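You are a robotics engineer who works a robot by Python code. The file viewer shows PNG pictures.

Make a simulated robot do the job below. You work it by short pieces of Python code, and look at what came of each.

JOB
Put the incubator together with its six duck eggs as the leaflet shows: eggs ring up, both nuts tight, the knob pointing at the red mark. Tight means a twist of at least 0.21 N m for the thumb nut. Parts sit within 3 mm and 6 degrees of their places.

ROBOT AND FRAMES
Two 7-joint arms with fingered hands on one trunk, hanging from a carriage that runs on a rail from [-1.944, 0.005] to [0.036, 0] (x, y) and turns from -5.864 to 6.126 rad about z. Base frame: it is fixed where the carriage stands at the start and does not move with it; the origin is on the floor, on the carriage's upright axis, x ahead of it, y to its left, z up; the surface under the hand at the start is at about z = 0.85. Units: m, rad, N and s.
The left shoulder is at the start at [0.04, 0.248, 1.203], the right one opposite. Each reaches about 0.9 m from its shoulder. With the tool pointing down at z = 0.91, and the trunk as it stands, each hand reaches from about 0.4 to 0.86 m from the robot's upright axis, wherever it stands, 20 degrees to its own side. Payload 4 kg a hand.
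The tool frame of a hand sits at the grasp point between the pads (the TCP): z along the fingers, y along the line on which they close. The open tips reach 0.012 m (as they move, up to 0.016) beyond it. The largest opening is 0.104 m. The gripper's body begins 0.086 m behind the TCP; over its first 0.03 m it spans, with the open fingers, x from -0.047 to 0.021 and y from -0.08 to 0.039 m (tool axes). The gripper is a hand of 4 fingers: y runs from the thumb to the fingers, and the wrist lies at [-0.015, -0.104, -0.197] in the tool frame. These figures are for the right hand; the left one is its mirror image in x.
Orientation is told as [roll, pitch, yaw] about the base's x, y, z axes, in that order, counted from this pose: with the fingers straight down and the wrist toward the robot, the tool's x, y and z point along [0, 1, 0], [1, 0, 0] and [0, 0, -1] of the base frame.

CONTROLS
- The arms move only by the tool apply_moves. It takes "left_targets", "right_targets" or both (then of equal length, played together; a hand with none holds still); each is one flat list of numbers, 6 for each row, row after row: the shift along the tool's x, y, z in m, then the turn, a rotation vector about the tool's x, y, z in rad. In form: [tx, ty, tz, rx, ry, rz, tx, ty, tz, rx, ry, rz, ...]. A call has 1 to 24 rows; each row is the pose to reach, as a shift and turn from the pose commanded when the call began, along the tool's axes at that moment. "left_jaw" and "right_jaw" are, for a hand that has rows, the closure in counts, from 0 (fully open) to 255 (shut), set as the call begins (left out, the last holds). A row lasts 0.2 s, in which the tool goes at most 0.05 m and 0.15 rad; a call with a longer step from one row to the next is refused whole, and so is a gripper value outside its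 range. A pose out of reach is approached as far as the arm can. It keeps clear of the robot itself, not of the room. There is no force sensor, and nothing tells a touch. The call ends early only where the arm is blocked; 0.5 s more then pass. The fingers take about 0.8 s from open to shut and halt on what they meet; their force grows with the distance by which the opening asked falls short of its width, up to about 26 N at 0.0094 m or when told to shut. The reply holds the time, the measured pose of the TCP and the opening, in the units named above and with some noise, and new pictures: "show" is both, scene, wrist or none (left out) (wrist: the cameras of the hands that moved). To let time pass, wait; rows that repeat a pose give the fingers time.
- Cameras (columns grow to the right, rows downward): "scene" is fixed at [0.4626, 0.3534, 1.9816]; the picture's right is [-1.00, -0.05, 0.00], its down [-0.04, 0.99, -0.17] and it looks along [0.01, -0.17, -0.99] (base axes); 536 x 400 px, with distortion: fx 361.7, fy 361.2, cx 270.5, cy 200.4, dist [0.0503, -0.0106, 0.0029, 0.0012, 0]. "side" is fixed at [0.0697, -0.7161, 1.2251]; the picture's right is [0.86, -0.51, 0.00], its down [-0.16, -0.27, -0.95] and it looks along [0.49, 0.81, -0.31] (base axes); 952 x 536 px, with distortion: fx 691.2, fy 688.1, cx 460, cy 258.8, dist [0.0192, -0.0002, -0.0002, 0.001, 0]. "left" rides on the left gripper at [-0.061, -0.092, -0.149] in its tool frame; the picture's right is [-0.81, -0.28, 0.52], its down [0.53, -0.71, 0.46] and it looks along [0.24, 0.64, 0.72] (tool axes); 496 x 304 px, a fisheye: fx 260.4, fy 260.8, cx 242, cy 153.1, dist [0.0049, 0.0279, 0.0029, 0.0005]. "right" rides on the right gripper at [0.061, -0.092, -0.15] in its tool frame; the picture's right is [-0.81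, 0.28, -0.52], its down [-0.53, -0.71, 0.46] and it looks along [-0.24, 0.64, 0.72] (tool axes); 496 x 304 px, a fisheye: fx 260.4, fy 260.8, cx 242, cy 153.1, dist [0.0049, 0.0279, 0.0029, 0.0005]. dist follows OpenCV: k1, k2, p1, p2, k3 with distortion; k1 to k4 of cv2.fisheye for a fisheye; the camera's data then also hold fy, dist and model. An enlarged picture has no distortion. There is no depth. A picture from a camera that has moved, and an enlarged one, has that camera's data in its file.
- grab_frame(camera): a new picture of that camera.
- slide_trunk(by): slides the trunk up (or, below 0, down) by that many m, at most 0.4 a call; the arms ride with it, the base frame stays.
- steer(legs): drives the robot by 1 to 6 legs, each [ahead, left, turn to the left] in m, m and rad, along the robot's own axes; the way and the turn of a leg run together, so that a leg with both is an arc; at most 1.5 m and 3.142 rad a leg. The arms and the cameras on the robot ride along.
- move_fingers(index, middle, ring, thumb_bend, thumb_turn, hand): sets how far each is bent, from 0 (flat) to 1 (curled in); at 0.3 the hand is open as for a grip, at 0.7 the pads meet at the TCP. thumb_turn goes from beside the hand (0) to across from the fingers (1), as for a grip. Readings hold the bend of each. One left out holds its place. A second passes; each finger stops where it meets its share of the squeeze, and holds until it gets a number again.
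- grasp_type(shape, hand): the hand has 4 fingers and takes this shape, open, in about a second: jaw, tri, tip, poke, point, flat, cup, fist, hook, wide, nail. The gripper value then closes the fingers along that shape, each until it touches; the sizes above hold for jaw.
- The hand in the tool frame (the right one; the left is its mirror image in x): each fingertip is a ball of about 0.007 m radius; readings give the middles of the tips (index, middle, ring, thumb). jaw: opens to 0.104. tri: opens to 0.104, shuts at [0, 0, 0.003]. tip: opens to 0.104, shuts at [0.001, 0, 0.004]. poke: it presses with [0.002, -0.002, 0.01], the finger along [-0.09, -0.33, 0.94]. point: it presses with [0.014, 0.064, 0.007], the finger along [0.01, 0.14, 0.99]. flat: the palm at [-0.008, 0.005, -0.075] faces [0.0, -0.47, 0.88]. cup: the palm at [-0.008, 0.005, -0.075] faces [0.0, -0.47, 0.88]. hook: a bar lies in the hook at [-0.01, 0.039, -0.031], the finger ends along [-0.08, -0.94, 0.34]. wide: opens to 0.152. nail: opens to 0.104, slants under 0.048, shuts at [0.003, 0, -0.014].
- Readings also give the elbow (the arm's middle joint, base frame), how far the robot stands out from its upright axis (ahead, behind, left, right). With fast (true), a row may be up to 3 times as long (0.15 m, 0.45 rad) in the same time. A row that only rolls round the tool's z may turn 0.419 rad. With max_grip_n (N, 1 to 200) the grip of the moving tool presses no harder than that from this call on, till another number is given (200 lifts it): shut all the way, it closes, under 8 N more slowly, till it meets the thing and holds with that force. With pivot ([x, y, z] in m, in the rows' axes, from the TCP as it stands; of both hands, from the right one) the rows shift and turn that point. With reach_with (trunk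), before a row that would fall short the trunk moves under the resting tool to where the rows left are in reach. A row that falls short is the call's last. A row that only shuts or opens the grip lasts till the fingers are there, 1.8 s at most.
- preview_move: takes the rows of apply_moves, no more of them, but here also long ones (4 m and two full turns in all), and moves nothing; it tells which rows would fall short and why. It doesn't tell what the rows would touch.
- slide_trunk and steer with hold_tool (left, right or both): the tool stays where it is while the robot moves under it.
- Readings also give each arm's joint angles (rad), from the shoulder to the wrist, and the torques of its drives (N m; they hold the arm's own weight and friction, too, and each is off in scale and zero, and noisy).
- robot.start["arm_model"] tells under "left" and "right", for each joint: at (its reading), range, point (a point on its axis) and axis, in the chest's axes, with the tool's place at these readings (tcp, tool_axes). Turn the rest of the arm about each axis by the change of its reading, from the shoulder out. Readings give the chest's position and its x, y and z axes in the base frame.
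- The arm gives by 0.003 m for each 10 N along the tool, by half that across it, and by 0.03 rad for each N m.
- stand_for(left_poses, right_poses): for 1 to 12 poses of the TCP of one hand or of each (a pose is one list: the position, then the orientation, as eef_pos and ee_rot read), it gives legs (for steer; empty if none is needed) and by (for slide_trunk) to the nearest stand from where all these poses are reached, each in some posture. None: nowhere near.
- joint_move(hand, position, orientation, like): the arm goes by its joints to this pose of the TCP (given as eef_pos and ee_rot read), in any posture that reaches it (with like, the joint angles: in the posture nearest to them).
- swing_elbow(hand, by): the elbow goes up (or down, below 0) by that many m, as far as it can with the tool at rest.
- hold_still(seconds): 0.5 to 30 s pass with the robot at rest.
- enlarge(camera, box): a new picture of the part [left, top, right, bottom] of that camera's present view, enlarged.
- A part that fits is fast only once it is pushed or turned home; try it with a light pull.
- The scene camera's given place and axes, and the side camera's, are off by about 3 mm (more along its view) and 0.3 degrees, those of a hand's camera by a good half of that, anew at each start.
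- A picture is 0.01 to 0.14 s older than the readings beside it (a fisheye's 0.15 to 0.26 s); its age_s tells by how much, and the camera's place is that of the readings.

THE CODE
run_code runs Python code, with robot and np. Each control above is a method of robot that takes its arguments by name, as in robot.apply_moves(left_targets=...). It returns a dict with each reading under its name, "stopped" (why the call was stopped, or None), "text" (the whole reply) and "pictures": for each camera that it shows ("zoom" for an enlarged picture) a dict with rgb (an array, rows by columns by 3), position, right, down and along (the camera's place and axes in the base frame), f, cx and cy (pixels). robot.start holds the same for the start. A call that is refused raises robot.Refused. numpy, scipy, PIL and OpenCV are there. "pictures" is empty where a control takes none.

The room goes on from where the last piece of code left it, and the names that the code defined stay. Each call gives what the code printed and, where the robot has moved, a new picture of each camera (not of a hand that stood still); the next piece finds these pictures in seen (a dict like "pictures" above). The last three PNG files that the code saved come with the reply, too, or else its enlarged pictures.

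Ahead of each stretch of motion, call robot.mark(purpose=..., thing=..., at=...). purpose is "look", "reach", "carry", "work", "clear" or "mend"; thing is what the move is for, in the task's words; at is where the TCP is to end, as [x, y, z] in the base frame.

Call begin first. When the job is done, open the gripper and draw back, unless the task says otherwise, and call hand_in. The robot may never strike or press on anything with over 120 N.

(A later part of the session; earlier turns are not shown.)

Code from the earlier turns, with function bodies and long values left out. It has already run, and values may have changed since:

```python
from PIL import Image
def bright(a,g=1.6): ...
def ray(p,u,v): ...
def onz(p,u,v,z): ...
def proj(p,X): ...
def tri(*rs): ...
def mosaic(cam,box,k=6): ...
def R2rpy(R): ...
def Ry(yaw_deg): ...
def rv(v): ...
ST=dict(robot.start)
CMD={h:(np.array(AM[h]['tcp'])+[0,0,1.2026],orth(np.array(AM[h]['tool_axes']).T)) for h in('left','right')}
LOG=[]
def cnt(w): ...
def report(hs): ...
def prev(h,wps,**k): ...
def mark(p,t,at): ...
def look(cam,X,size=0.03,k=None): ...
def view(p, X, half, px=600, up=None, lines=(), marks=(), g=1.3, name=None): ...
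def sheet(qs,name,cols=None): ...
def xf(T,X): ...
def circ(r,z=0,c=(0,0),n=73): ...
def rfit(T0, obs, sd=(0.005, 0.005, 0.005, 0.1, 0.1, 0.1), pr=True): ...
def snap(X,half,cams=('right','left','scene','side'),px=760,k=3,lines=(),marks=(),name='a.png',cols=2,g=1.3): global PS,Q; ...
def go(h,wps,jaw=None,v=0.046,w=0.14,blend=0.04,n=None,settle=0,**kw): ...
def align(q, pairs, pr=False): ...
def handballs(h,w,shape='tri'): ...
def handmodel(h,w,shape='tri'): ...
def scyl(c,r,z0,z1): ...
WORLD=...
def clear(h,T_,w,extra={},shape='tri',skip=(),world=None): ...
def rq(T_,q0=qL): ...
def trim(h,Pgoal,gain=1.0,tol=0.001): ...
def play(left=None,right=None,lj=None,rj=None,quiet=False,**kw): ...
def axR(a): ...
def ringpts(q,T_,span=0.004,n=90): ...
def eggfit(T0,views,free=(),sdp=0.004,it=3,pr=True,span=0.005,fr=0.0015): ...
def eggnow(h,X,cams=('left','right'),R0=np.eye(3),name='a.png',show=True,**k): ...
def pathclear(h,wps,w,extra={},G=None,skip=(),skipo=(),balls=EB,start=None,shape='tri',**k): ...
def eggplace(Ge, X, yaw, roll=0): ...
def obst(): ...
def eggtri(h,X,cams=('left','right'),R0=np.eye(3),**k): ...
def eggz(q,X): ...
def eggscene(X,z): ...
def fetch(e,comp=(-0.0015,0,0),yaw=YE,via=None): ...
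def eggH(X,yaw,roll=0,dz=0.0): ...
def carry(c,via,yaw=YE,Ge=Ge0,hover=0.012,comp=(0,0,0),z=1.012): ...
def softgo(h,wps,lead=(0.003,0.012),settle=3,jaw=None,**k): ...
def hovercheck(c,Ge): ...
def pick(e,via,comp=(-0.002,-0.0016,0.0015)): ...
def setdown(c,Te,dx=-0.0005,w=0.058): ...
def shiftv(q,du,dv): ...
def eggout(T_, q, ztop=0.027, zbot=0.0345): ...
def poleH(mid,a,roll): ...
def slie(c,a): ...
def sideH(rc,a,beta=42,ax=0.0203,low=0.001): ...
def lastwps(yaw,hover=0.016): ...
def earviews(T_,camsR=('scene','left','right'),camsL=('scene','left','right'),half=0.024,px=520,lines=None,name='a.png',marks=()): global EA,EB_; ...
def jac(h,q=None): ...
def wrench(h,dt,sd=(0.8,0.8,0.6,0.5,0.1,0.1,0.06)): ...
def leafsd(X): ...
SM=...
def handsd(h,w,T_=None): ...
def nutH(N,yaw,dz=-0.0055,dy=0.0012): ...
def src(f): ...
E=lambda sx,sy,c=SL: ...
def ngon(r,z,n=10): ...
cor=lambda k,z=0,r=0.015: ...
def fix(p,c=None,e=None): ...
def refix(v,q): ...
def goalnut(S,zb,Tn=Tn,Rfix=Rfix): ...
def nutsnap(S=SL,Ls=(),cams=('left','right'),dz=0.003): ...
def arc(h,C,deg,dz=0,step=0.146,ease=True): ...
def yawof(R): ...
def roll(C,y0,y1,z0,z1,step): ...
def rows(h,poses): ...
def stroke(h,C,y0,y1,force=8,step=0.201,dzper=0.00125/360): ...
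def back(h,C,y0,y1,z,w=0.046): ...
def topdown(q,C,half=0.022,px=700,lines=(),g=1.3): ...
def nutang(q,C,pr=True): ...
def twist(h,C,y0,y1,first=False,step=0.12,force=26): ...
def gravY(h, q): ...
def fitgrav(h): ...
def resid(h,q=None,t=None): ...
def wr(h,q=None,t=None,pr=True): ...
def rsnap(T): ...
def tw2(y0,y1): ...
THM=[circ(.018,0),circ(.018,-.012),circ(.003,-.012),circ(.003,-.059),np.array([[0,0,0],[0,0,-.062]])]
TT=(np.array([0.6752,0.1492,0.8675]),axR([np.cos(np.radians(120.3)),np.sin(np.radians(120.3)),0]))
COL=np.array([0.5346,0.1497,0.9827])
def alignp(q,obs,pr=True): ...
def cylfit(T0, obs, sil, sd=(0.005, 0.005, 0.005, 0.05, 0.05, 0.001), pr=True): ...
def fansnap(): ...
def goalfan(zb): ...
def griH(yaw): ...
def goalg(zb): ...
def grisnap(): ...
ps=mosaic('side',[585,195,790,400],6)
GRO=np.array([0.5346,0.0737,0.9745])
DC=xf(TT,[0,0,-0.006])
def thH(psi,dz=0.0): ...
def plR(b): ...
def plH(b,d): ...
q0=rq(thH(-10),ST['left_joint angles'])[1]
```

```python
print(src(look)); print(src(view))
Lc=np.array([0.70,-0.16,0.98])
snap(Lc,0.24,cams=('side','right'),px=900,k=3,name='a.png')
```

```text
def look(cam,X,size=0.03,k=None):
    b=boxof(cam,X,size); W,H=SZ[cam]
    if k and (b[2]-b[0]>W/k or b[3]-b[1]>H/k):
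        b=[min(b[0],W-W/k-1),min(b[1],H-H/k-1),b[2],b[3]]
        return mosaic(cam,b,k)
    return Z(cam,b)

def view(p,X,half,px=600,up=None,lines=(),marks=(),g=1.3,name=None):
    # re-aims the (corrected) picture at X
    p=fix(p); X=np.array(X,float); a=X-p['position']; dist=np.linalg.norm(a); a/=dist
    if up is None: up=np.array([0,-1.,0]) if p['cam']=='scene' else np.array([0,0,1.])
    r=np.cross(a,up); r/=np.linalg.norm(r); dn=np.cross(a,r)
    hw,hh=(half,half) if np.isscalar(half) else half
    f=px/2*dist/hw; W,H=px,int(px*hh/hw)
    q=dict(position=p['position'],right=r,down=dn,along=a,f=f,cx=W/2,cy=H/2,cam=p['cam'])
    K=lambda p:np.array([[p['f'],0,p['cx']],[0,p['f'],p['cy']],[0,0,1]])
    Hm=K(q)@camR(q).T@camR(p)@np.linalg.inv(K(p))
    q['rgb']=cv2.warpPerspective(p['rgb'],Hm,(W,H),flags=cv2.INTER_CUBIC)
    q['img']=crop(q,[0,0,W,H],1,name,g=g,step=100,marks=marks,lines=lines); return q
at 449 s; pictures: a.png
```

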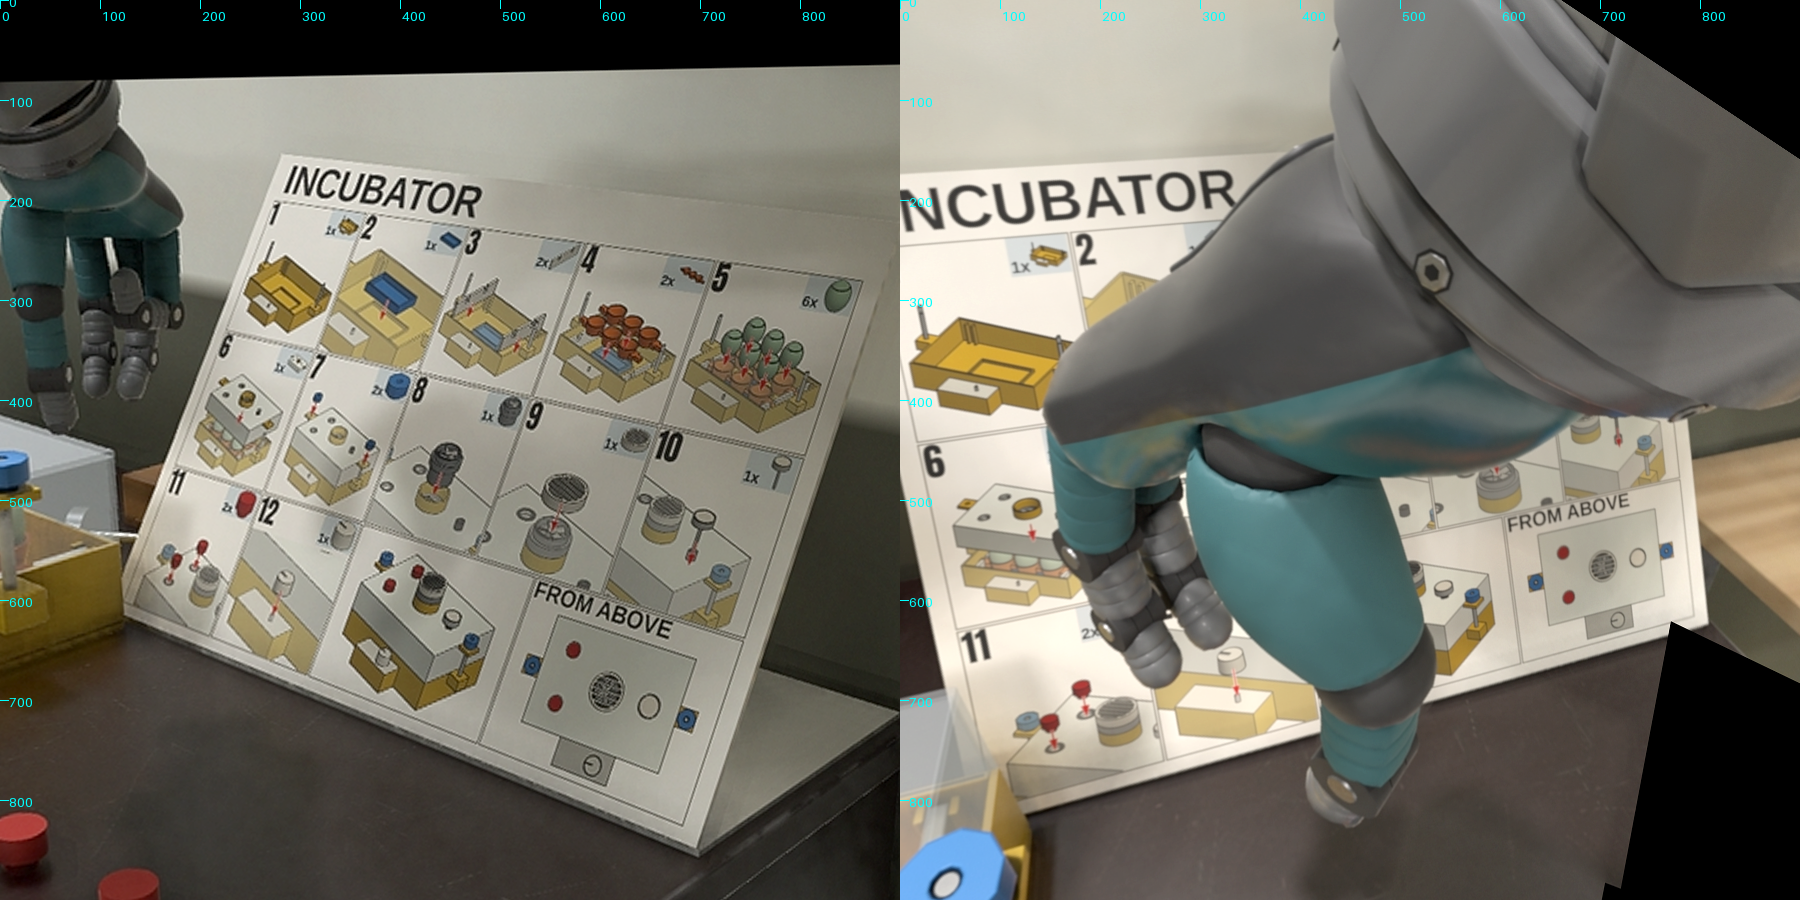

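```python
q=Q['side']
def LP(uv):
    # intersect with the leaflet plane
    n=np.cross([0,1,0],[0.776-0.628,0,1.115-0.85]); p0=np.array([0.628,0,0.85])
    o,d=ray(q,uv) if isinstance(ray(q,uv),tuple) else (q['position'],ray(q,uv))
    return o+d*((p0-o)@n/(d@n))
ims=[]
for uv in [(440,480),(560,520),(700,540),(620,700),(270,590),(410,630)]:
    X=LP(uv); p=look('side',X,0.05); ims.append(view(p,X,0.045,600))
sheet(ims,'a.png',3)
```

```text
Traceback (most recent call last):
  File "code246", line 9, in <module>
    X=LP(uv); p=look('side',X,0.05); ims.append(view(p,X,0.045,600))
  File "code246", line 5, in LP
    o,d=ray(q,uv) if isinstance(ray(q,uv),tuple) else (q['position'],ray(q,uv))
                                ~~~^^^^^^
TypeError: ray() missing 1 required positional argument: 'v'
at 449 s; pictures: none, as the robot has not moved
```

```python
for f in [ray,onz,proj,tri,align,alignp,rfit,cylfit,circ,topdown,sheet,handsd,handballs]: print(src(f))
def LP(uv):
    n=np.cross([0,1,0],[0.776-0.628,0,1.115-0.85]); p0=np.array([0.628,0,0.85])
    d=q['along']+q['right']*(uv[0]-q['cx'])/q['f']+q['down']*(uv[1]-q['cy'])/q['f']; o=q['position']
    return o+d*((p0-o)@n/(d@n))
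ims=[]
for uv in [(440,480),(560,520),(700,540),(620,700),(270,590),(410,630)]:
    X=LP(uv); p=look('side',X,0.05); ims.append(view(p,X,0.045,600))
sheet(ims,'a.png',3)
```

```text
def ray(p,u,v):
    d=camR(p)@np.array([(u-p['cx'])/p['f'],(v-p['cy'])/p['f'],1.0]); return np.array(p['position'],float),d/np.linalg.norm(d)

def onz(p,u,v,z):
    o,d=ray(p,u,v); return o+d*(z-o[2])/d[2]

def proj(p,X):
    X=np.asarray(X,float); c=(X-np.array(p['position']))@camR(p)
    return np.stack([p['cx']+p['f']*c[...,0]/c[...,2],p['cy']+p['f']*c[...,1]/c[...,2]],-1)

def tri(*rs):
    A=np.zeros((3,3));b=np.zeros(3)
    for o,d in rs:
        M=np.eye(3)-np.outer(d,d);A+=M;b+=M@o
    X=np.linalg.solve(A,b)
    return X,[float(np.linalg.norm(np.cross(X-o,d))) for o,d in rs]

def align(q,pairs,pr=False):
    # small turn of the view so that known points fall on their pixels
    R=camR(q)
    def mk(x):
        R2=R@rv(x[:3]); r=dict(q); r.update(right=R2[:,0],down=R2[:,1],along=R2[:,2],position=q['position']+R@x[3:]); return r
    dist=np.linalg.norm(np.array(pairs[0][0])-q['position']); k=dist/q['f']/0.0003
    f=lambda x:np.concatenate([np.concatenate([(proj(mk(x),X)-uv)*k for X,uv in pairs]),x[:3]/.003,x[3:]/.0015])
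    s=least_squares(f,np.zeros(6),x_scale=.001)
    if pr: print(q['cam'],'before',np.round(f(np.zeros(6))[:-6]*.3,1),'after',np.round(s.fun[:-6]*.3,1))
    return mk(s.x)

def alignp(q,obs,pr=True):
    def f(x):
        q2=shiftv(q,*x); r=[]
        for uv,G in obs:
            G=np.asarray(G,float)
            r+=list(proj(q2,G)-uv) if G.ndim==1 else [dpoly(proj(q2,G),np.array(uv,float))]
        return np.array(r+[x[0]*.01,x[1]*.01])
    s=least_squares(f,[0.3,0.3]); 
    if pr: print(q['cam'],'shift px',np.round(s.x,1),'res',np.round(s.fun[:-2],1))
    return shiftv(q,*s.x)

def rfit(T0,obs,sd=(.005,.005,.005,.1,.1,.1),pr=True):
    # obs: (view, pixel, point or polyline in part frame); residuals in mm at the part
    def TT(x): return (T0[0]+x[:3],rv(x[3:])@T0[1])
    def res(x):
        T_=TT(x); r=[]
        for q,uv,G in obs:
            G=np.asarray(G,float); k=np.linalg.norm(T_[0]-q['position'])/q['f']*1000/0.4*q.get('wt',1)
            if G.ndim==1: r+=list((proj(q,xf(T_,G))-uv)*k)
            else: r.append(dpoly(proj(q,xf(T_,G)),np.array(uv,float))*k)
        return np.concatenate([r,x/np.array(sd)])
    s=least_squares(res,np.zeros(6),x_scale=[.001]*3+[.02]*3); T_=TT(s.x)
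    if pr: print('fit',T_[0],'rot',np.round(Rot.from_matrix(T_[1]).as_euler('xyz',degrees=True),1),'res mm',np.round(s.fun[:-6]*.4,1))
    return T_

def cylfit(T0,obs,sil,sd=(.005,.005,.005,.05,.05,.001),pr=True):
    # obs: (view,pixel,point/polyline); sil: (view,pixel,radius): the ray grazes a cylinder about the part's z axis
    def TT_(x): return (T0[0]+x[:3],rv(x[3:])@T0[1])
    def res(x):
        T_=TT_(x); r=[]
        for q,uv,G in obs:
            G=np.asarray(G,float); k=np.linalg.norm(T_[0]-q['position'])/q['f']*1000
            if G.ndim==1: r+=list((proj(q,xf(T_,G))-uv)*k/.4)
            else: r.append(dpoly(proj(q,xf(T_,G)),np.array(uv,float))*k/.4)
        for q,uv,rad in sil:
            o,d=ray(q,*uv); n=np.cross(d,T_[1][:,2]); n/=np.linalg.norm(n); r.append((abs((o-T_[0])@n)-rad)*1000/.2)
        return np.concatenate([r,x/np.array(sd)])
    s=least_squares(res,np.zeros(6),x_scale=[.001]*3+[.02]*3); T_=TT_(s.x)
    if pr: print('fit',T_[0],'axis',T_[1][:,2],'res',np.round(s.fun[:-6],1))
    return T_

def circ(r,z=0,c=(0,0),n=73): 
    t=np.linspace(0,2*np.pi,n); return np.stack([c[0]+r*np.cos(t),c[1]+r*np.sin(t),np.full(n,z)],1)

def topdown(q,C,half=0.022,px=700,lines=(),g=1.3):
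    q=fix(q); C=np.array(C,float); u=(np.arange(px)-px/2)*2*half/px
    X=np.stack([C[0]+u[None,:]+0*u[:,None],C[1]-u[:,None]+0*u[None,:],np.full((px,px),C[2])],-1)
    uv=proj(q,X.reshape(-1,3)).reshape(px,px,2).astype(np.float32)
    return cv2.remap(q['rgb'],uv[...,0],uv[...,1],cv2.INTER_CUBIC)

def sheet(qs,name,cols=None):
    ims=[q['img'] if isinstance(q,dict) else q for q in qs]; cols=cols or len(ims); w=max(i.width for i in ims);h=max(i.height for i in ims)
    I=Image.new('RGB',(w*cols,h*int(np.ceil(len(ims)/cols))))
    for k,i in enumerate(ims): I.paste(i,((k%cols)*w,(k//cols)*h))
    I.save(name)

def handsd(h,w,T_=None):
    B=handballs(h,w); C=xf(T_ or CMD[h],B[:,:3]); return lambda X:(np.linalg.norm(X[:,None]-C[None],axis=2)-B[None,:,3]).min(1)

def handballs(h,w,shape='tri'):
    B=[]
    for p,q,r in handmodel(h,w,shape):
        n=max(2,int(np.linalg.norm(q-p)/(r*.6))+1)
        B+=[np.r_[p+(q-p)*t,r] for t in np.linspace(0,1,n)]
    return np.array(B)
at 449 s; pictures: a.png
```

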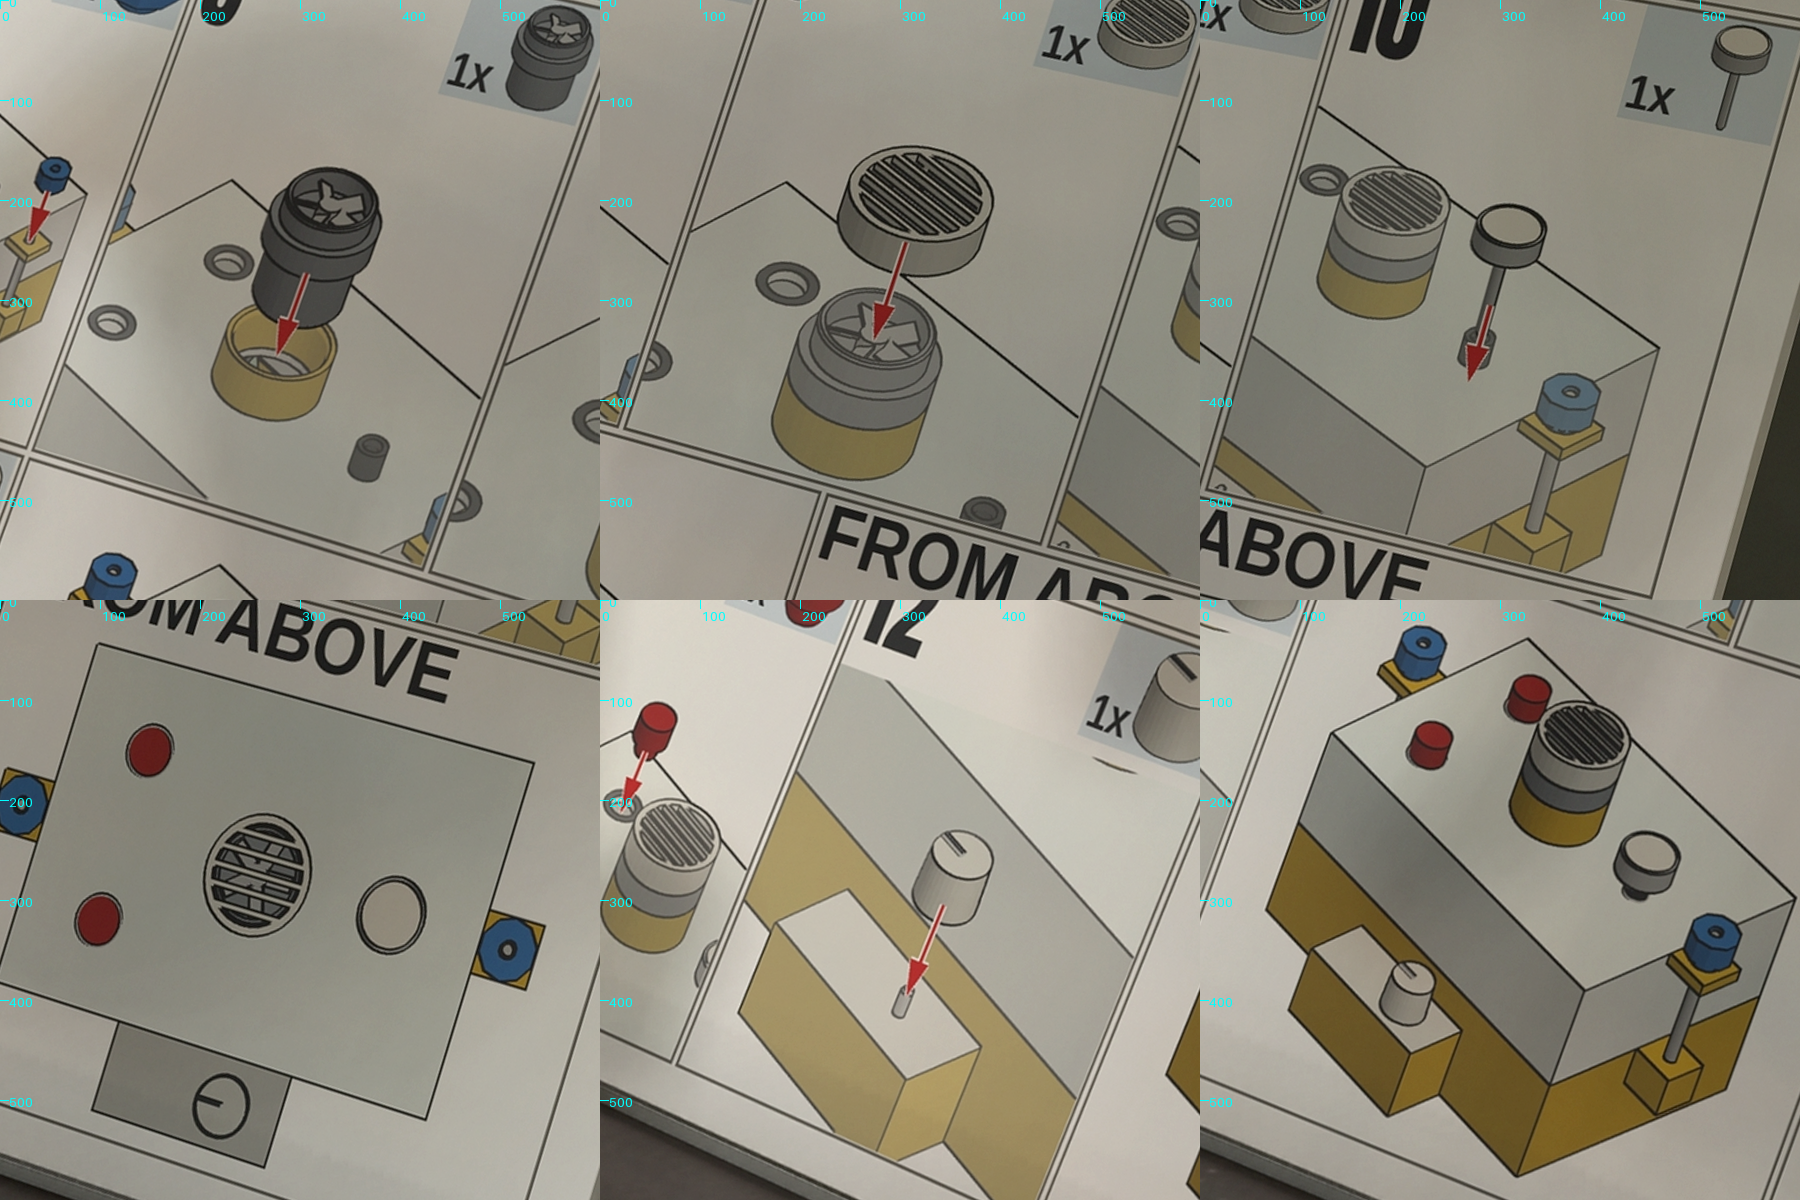

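```python
for l in LOG[-22:]:
    w=wr('left',l['left_joint angles'],l['left_joint torques'],pr=False)
    print(l['time'],np.round(l['left_eef_pos'],4),l['left_width'],np.round(w[:3],1))
```

```text
414.7 [0.5369 0.2908 0.9761] 0.0202 [0.8 0.3 0.2]
418.4 [0.6738 0.2334 0.9106] 0.0735 [ 0.5 -0.  -0.1]
419.7 [0.6754 0.2354 0.887 ] 0.0735 [ 0.4  0.  -0.3]
421.0 [0.6754 0.2352 0.8872] 0.0545 [0.4 0.3 0.4]
423.9 [0.5326 0.1486 1.0289] 0.047 [-0.   0.3 -0.1]
425.7 [0.5358 0.1488 0.998 ] 0.0468 [-1.5 -1.1  1.6]
427.0 [0.535  0.1487 0.9904] 0.045 [-3.4 -1.2  6.4]
427.8 [0.5351 0.1486 0.99  ] 0.0448 [-5.6 -0.8 12.2]
428.7 [0.534  0.15   0.9923] 0.0447 [-3.3 -1.1 -0.8]
429.6 [0.5345 0.149  0.995 ] 0.0445 [-0.6 -0.5 -1.3]
430.9 [0.5332 0.1508 1.0225] 0.0442 [ 0.2  0.2 -1. ]
432.4 [0.5325 0.149  0.9924] 0.0443 [ 0.7 -0.2 -0.4]
433.9 [0.5343 0.148  0.9893] 0.0446 [-2.  -0.4 14.7]
434.9 [0.5332 0.1502 0.9918] 0.0446 [-0.2 -0.4 -0.6]
435.4 [0.5331 0.1483 0.9913] 0.0446 [0.  0.4 1.5]
440.2 [0.4462 0.3093 0.8813] 0.0718 [ 1.6  0.1 -1.4]
441.0 [0.4434 0.3052 0.8648] 0.0718 [ 0.7  0.2 -0.9]
442.3 [0.4439 0.3054 0.8653] 0.0512 [ 0.8  0.  -1.1]
445.5 [0.5322 0.1494 1.0283] 0.048 [0.1 0.2 0.8]
446.6 [0.5345 0.1502 1.0137] 0.0478 [-1.4  0.   1.3]
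448.0 [0.5353 0.1501 1.0087] 0.0449 [-5.   2.2 12.2]
449.1 [0.535  0.1487 1.0126] 0.0442 [ 0.6 -0.1 -1.3]
at 449 s; pictures: none, as the robot has not moved
```

```python
P0,R0=CMD['left']
mark('work','fan',[0.5346,0.1497,1.008])
rws=[(P0+[-0.0006,0.0004,-0.002],R0),(P0+[-0.001,0.0006,-0.006],R0),(P0+[-0.0018,0.0008,-0.011],R0),(P0+[-0.0024,0.001,-0.015],R0),(P0+[-0.0024,0.001,-0.015],R0)]
play(left=rws); wr('left')
snap(COL+[0,0,0.01],0.05,cams=('right','side'))
```

```text
left t 450.2 P [0.5345 0.1512 1.0079] rpy [-0.7 -0.2 18.8] err mm [ 2.7  0.4 10.1] deg [-0.17 -0.38 -0.23] w 0.0445 q [1.822, 0.799, -1.855, 2.152, 1.009, -1.463, 1.747]
   tips [[-0.0094, 0.0299, 0.0039], [0.0092, 0.0293, 0.0034], [0.0249, -0.0048, -0.0669], [-0.0006, -0.0322, 0.003]] bend [0.52, 0.53, 1.0, 0.55, 1.0] tq [6.93, -1.29, 0.4, -0.88, 0.61, 0.17, -0.2]
res [-7.15 -0.29 -7.64  0.44  1.28  0.1  -0.18] F [-2.6 -0.5 18.3] M [-0.01  0.06  0.09] +- [0.66 0.55 0.83 0.08]
at 450 s; pictures: scene, left, side, a.png
```

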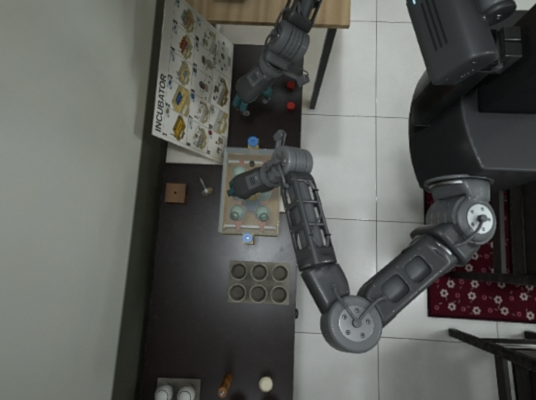

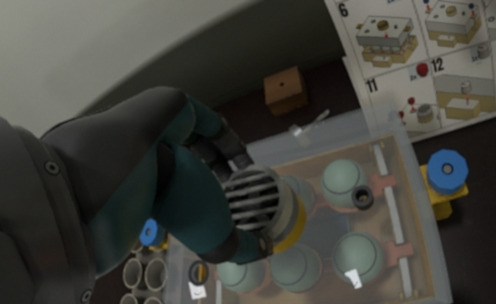

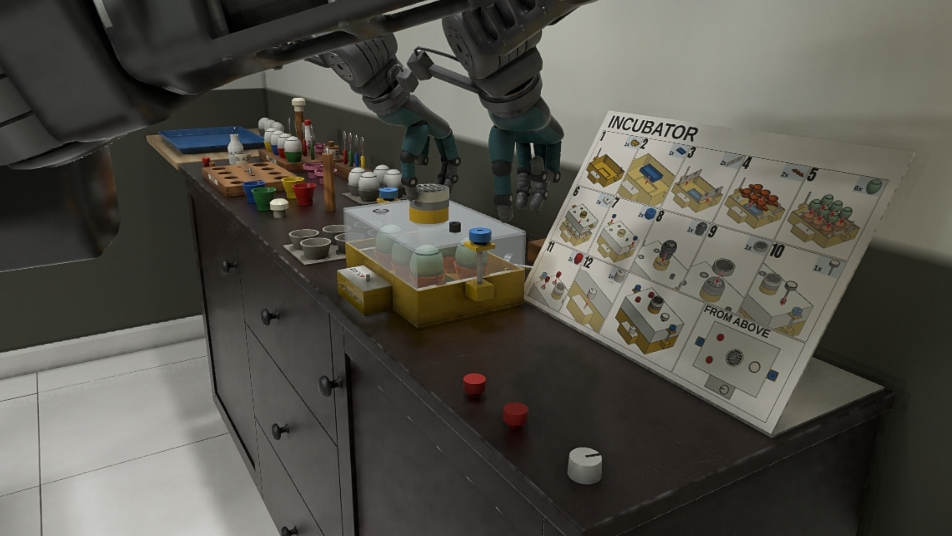

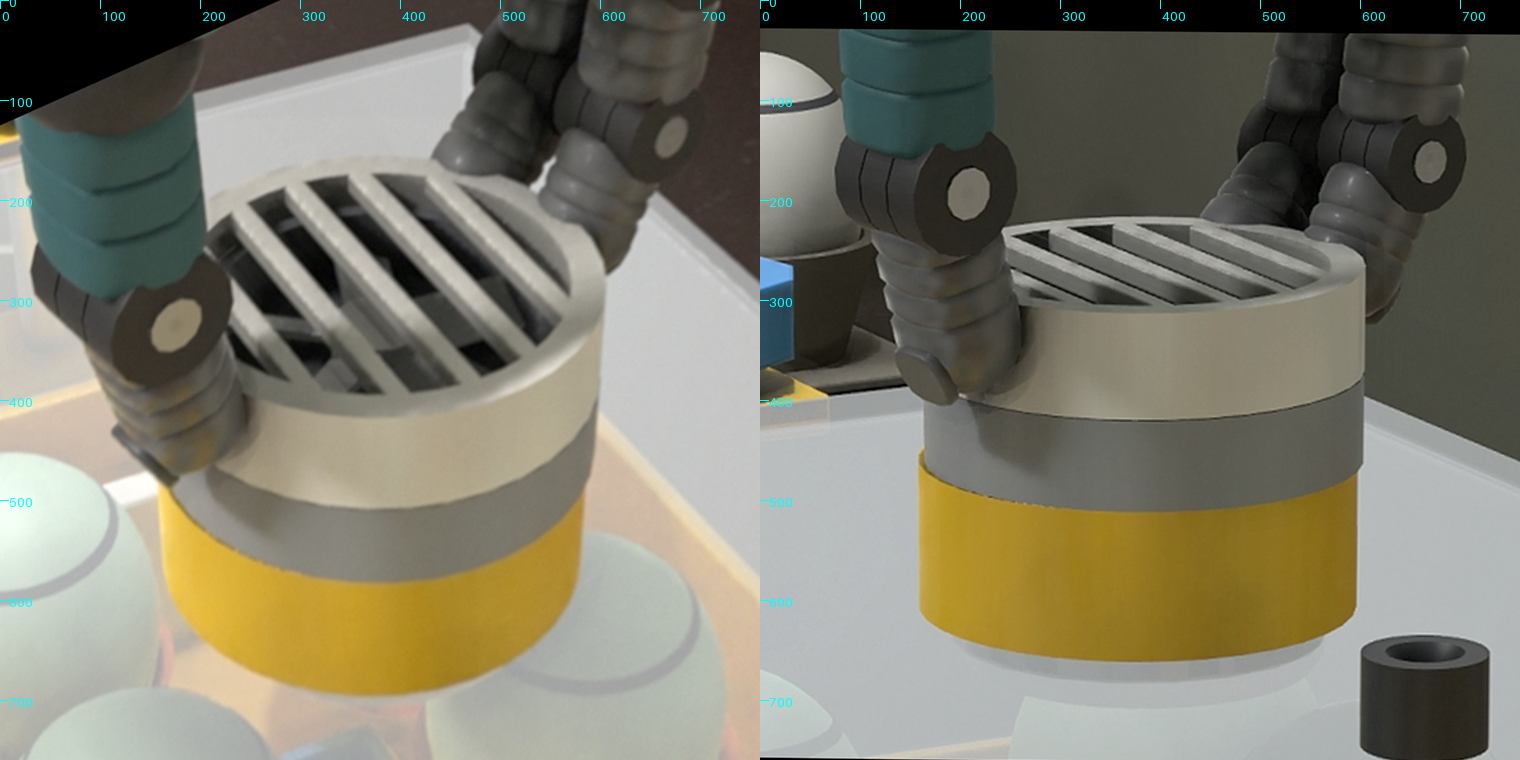

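```python
mark('work','fan',[0.534,0.150,1.012])
Pp=P0+[-0.0008,0.0005,-0.0008]
play(left=[(Pp+[0,0,-0.006],R0),(Pp,R0),(Pp,R0)]); wr('left')
snap(COL+[0,0,0.01],0.05,cams=('right','side'))
```

```text
left t 451.0 P [0.5356 0.1511 1.0095] rpy [-0.2  0.2 19. ] err mm [ 2.2  0.8 -2.5] deg [ 0.13  0.15 -0.06] w 0.0441 q [1.826, 0.798, -1.845, 2.145, 1.026, -1.473, 1.735]
   tips [[-0.0094, 0.0309, 0.0045], [0.0092, 0.0293, 0.0034], [0.0249, -0.0048, -0.0669], [-0.0006, -0.0322, 0.003]] bend [0.52, 0.53, 1.0, 0.55, 1.0] tq [13.86, -1.7, 8.06, -1.21, -0.8, -0.07, 0.08]
res [-0.24 -0.69  0.    0.18 -0.14 -0.14  0.1 ] F [-0.   0.1 -0.2] M [-0.07  0.07 -0.13] +- [0.65 0.54 0.83 0.08]
at 451 s; pictures: scene, left, side, a.png
```

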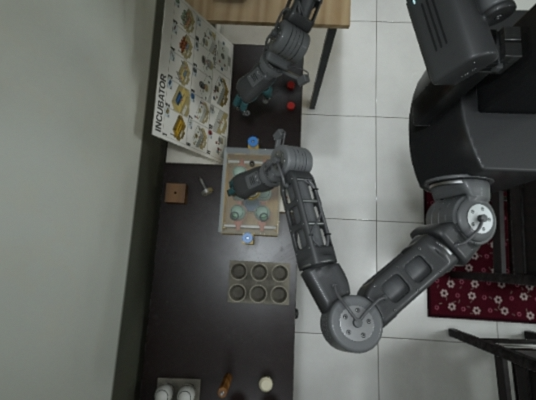

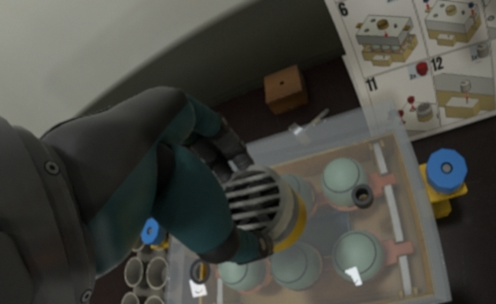

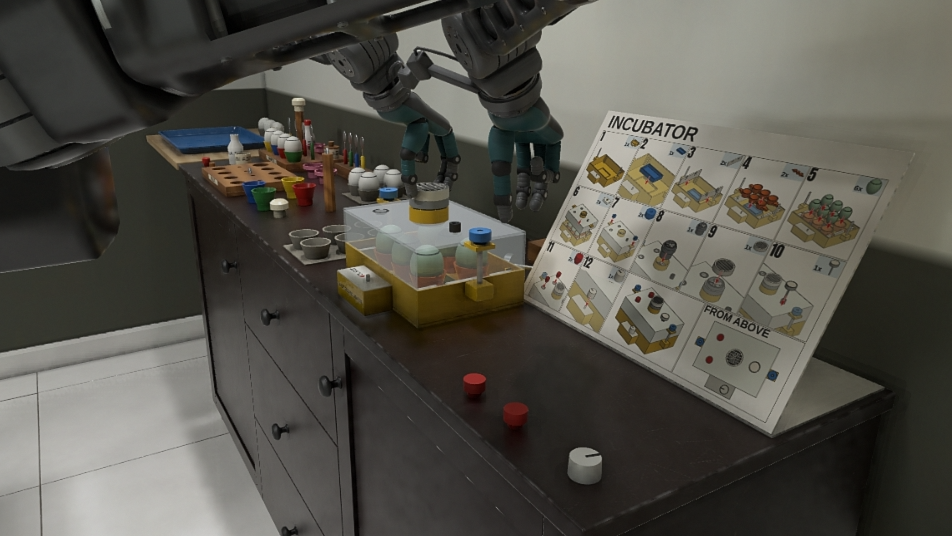

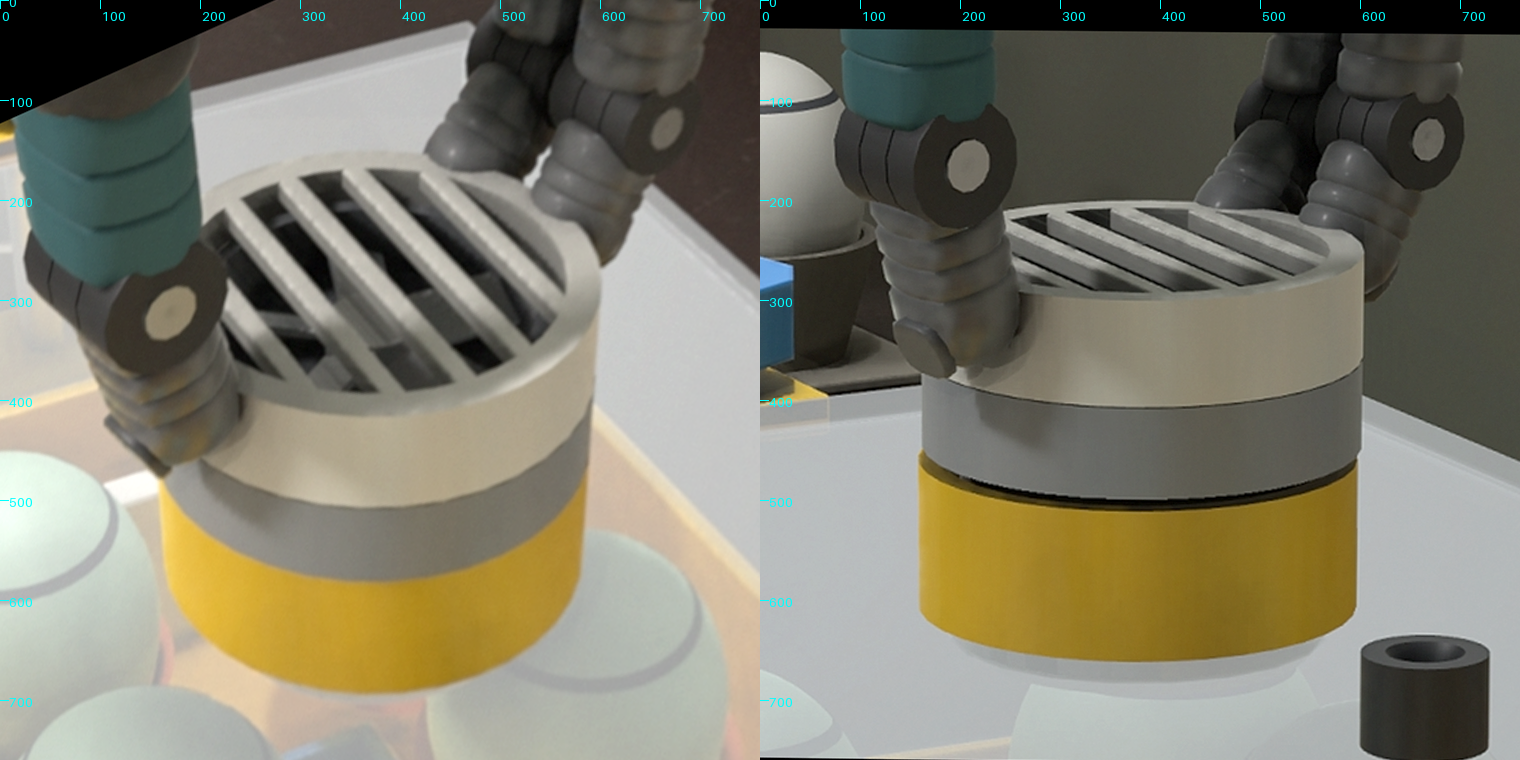

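```python
print(type(THM), len(THM))
lines=[xf(TT,l) for l in THM]
snap(DC+[0.01,-0.015,0],0.05,cams=('scene','left','right','side'),lines=lines)
Tg=thH(7.5); Tpre=(Tg[0]-0.045*Tg[1][:,2],Tg[1])
Pn=CMD['left'][0]
wps=[(Pn+[0,0,0.04],R0),(np.array([0.655,0.14,1.03]),Tg[1]),Tpre]
print(Tg[0],Tpre[0])
pathclear('left',wps,0.072,skip=('fan',))
pathclear('left',wps,0.05,start=wps[0])
pathclear('left',[Tg],0.05,start=Tpre,skip=('thermo',))
prev('left',wps+[Tg])
```

```text
<class 'list'> 5
[0.6786 0.1443 0.871 ] [0.6837 0.1472 0.9156]
clear hand (6.2, 'lid', 21) load None of 28
clear hand (13.9, 'lid', 20) load None of 25
clear hand (4.7, 'table', 5) load None of 6
8 every row is in reach
left fingertips at the last pose, as now bent (base frame): [[0.71, 0.152, 0.863], [0.7, 0.167, 0.864], [0.67, 0.168, 0.937], [0.651, 0.127, 0.873]]
at 451 s; pictures: scene, side, a.png
```

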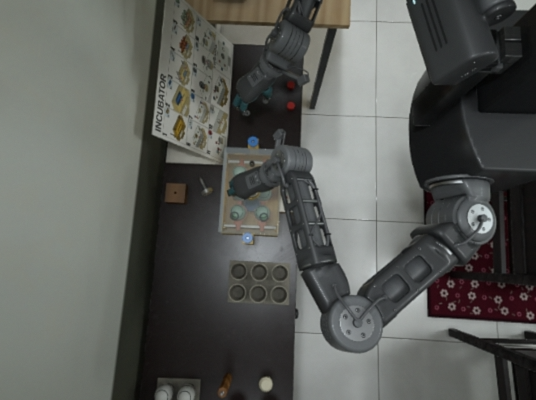

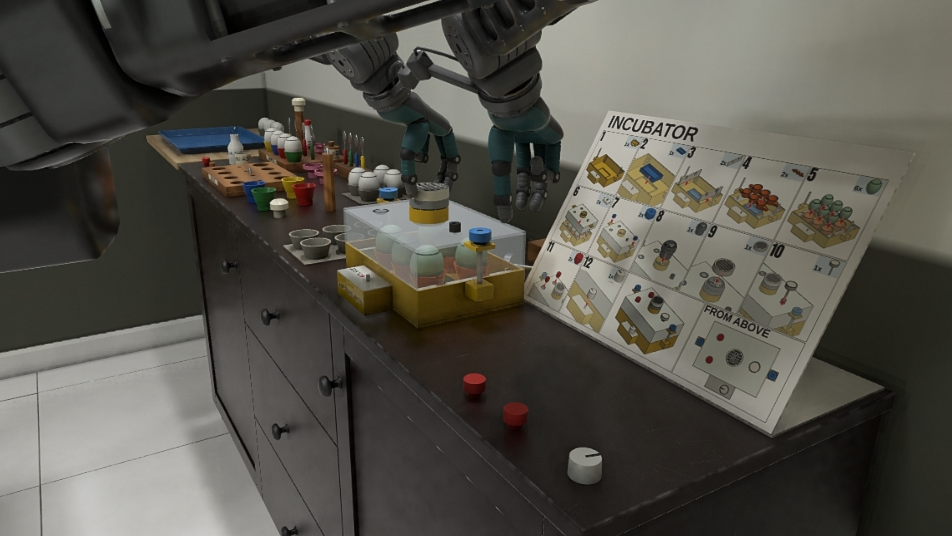

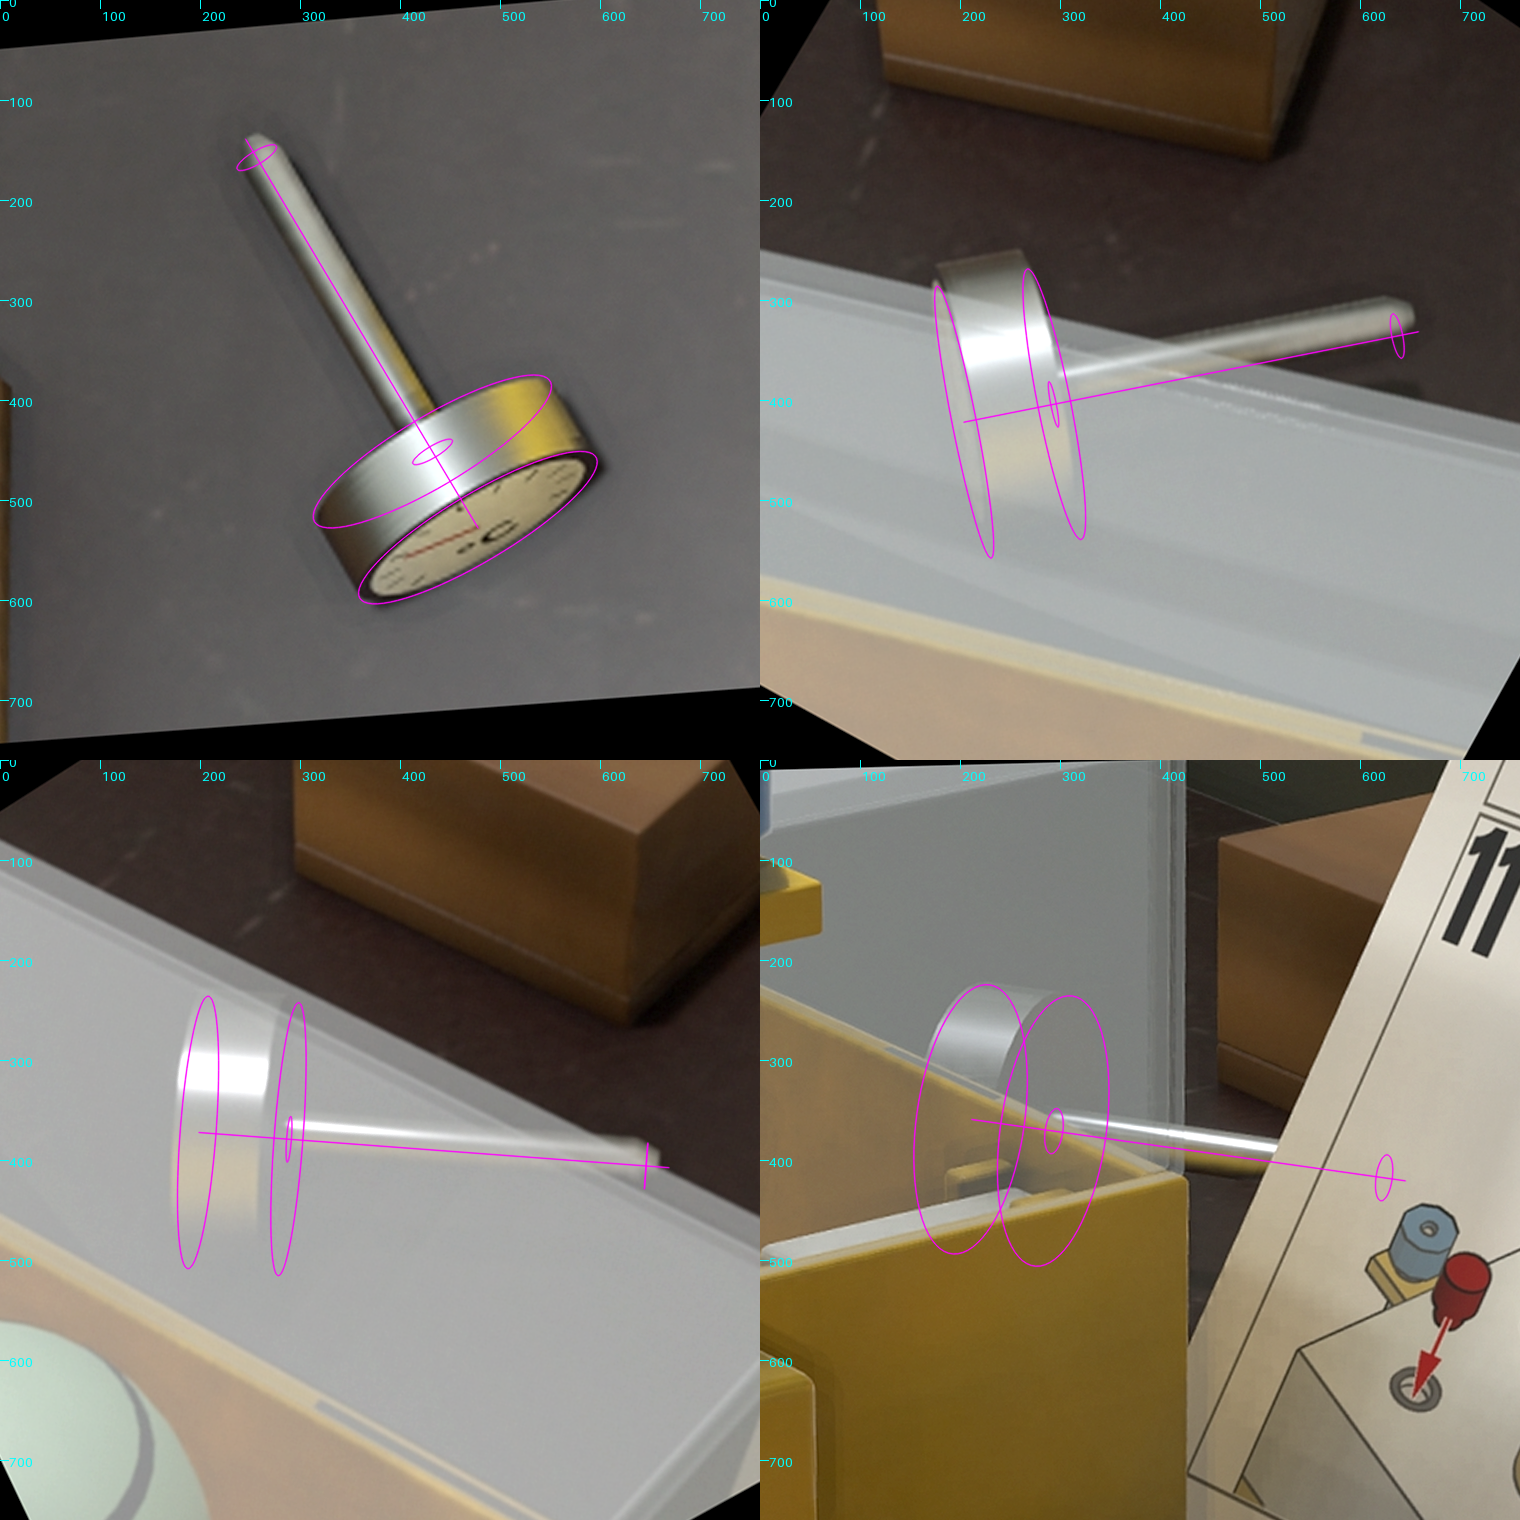

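```python
mark('carry','fan and grille',[0.5346,0.1497,1.008])
Pd=Pp+[-0.0006,0.0003,-0.0042]
play(left=[(Pd,R0),(Pd,R0)],quiet=True); wr('left')
mark('clear','grille',Pd+[0,0,0.045])
play(left=[(Pd,R0),(Pd+[0,0,0.001],R0),(Pd+[0,0,0.012],R0),(Pd+[0.002,0,0.036],R0)],lj=cnt(0.072),quiet=True)
mark('reach','thermometer',Tg[0])
wps=[(Pd+[0.02,0,0.055],R0),(np.array([0.665,0.143,1.03]),Tg[1]),Tpre]
pathclear('left',wps,0.05)
go('left',wps,jaw=cnt(0.05),settle=2)
snap(DC+[0,0,0.015],0.05,cams=('scene','left','right','side'),lines=lines)
```

```text
res [-0.72 -0.51 -0.26 -0.22  0.25  0.07 -0.09] F [0.1 0.2 1.2] M [-0.01 -0.06  0.07] +- [0.65 0.54 0.83 0.08]
clear hand (16.2, 'lid', 22) load None of 26
left t 455.4 P [0.684  0.1456 0.915 ] rpy [-0.1  7.6 30.2] err mm [ 0.3 -1.6 -0.6] deg [-0.13 -0.   -0.09] w 0.0492 q [1.62, 0.464, -1.871, 1.388, 1.134, -1.269, 1.583]
   tips [[-0.0089, 0.0319, 0.0041], [0.0093, 0.0324, 0.0039], [0.0246, -0.0071, -0.0551], [0.0007, -0.0332, 0.0029]] bend [0.51, 0.51, 0.95, 0.51, 1.0] tq [19.24, -0.18, 8.29, -1.41, -0.54, 0.12, 0.02]
at 455 s; pictures: scene, left, side, a.png
```

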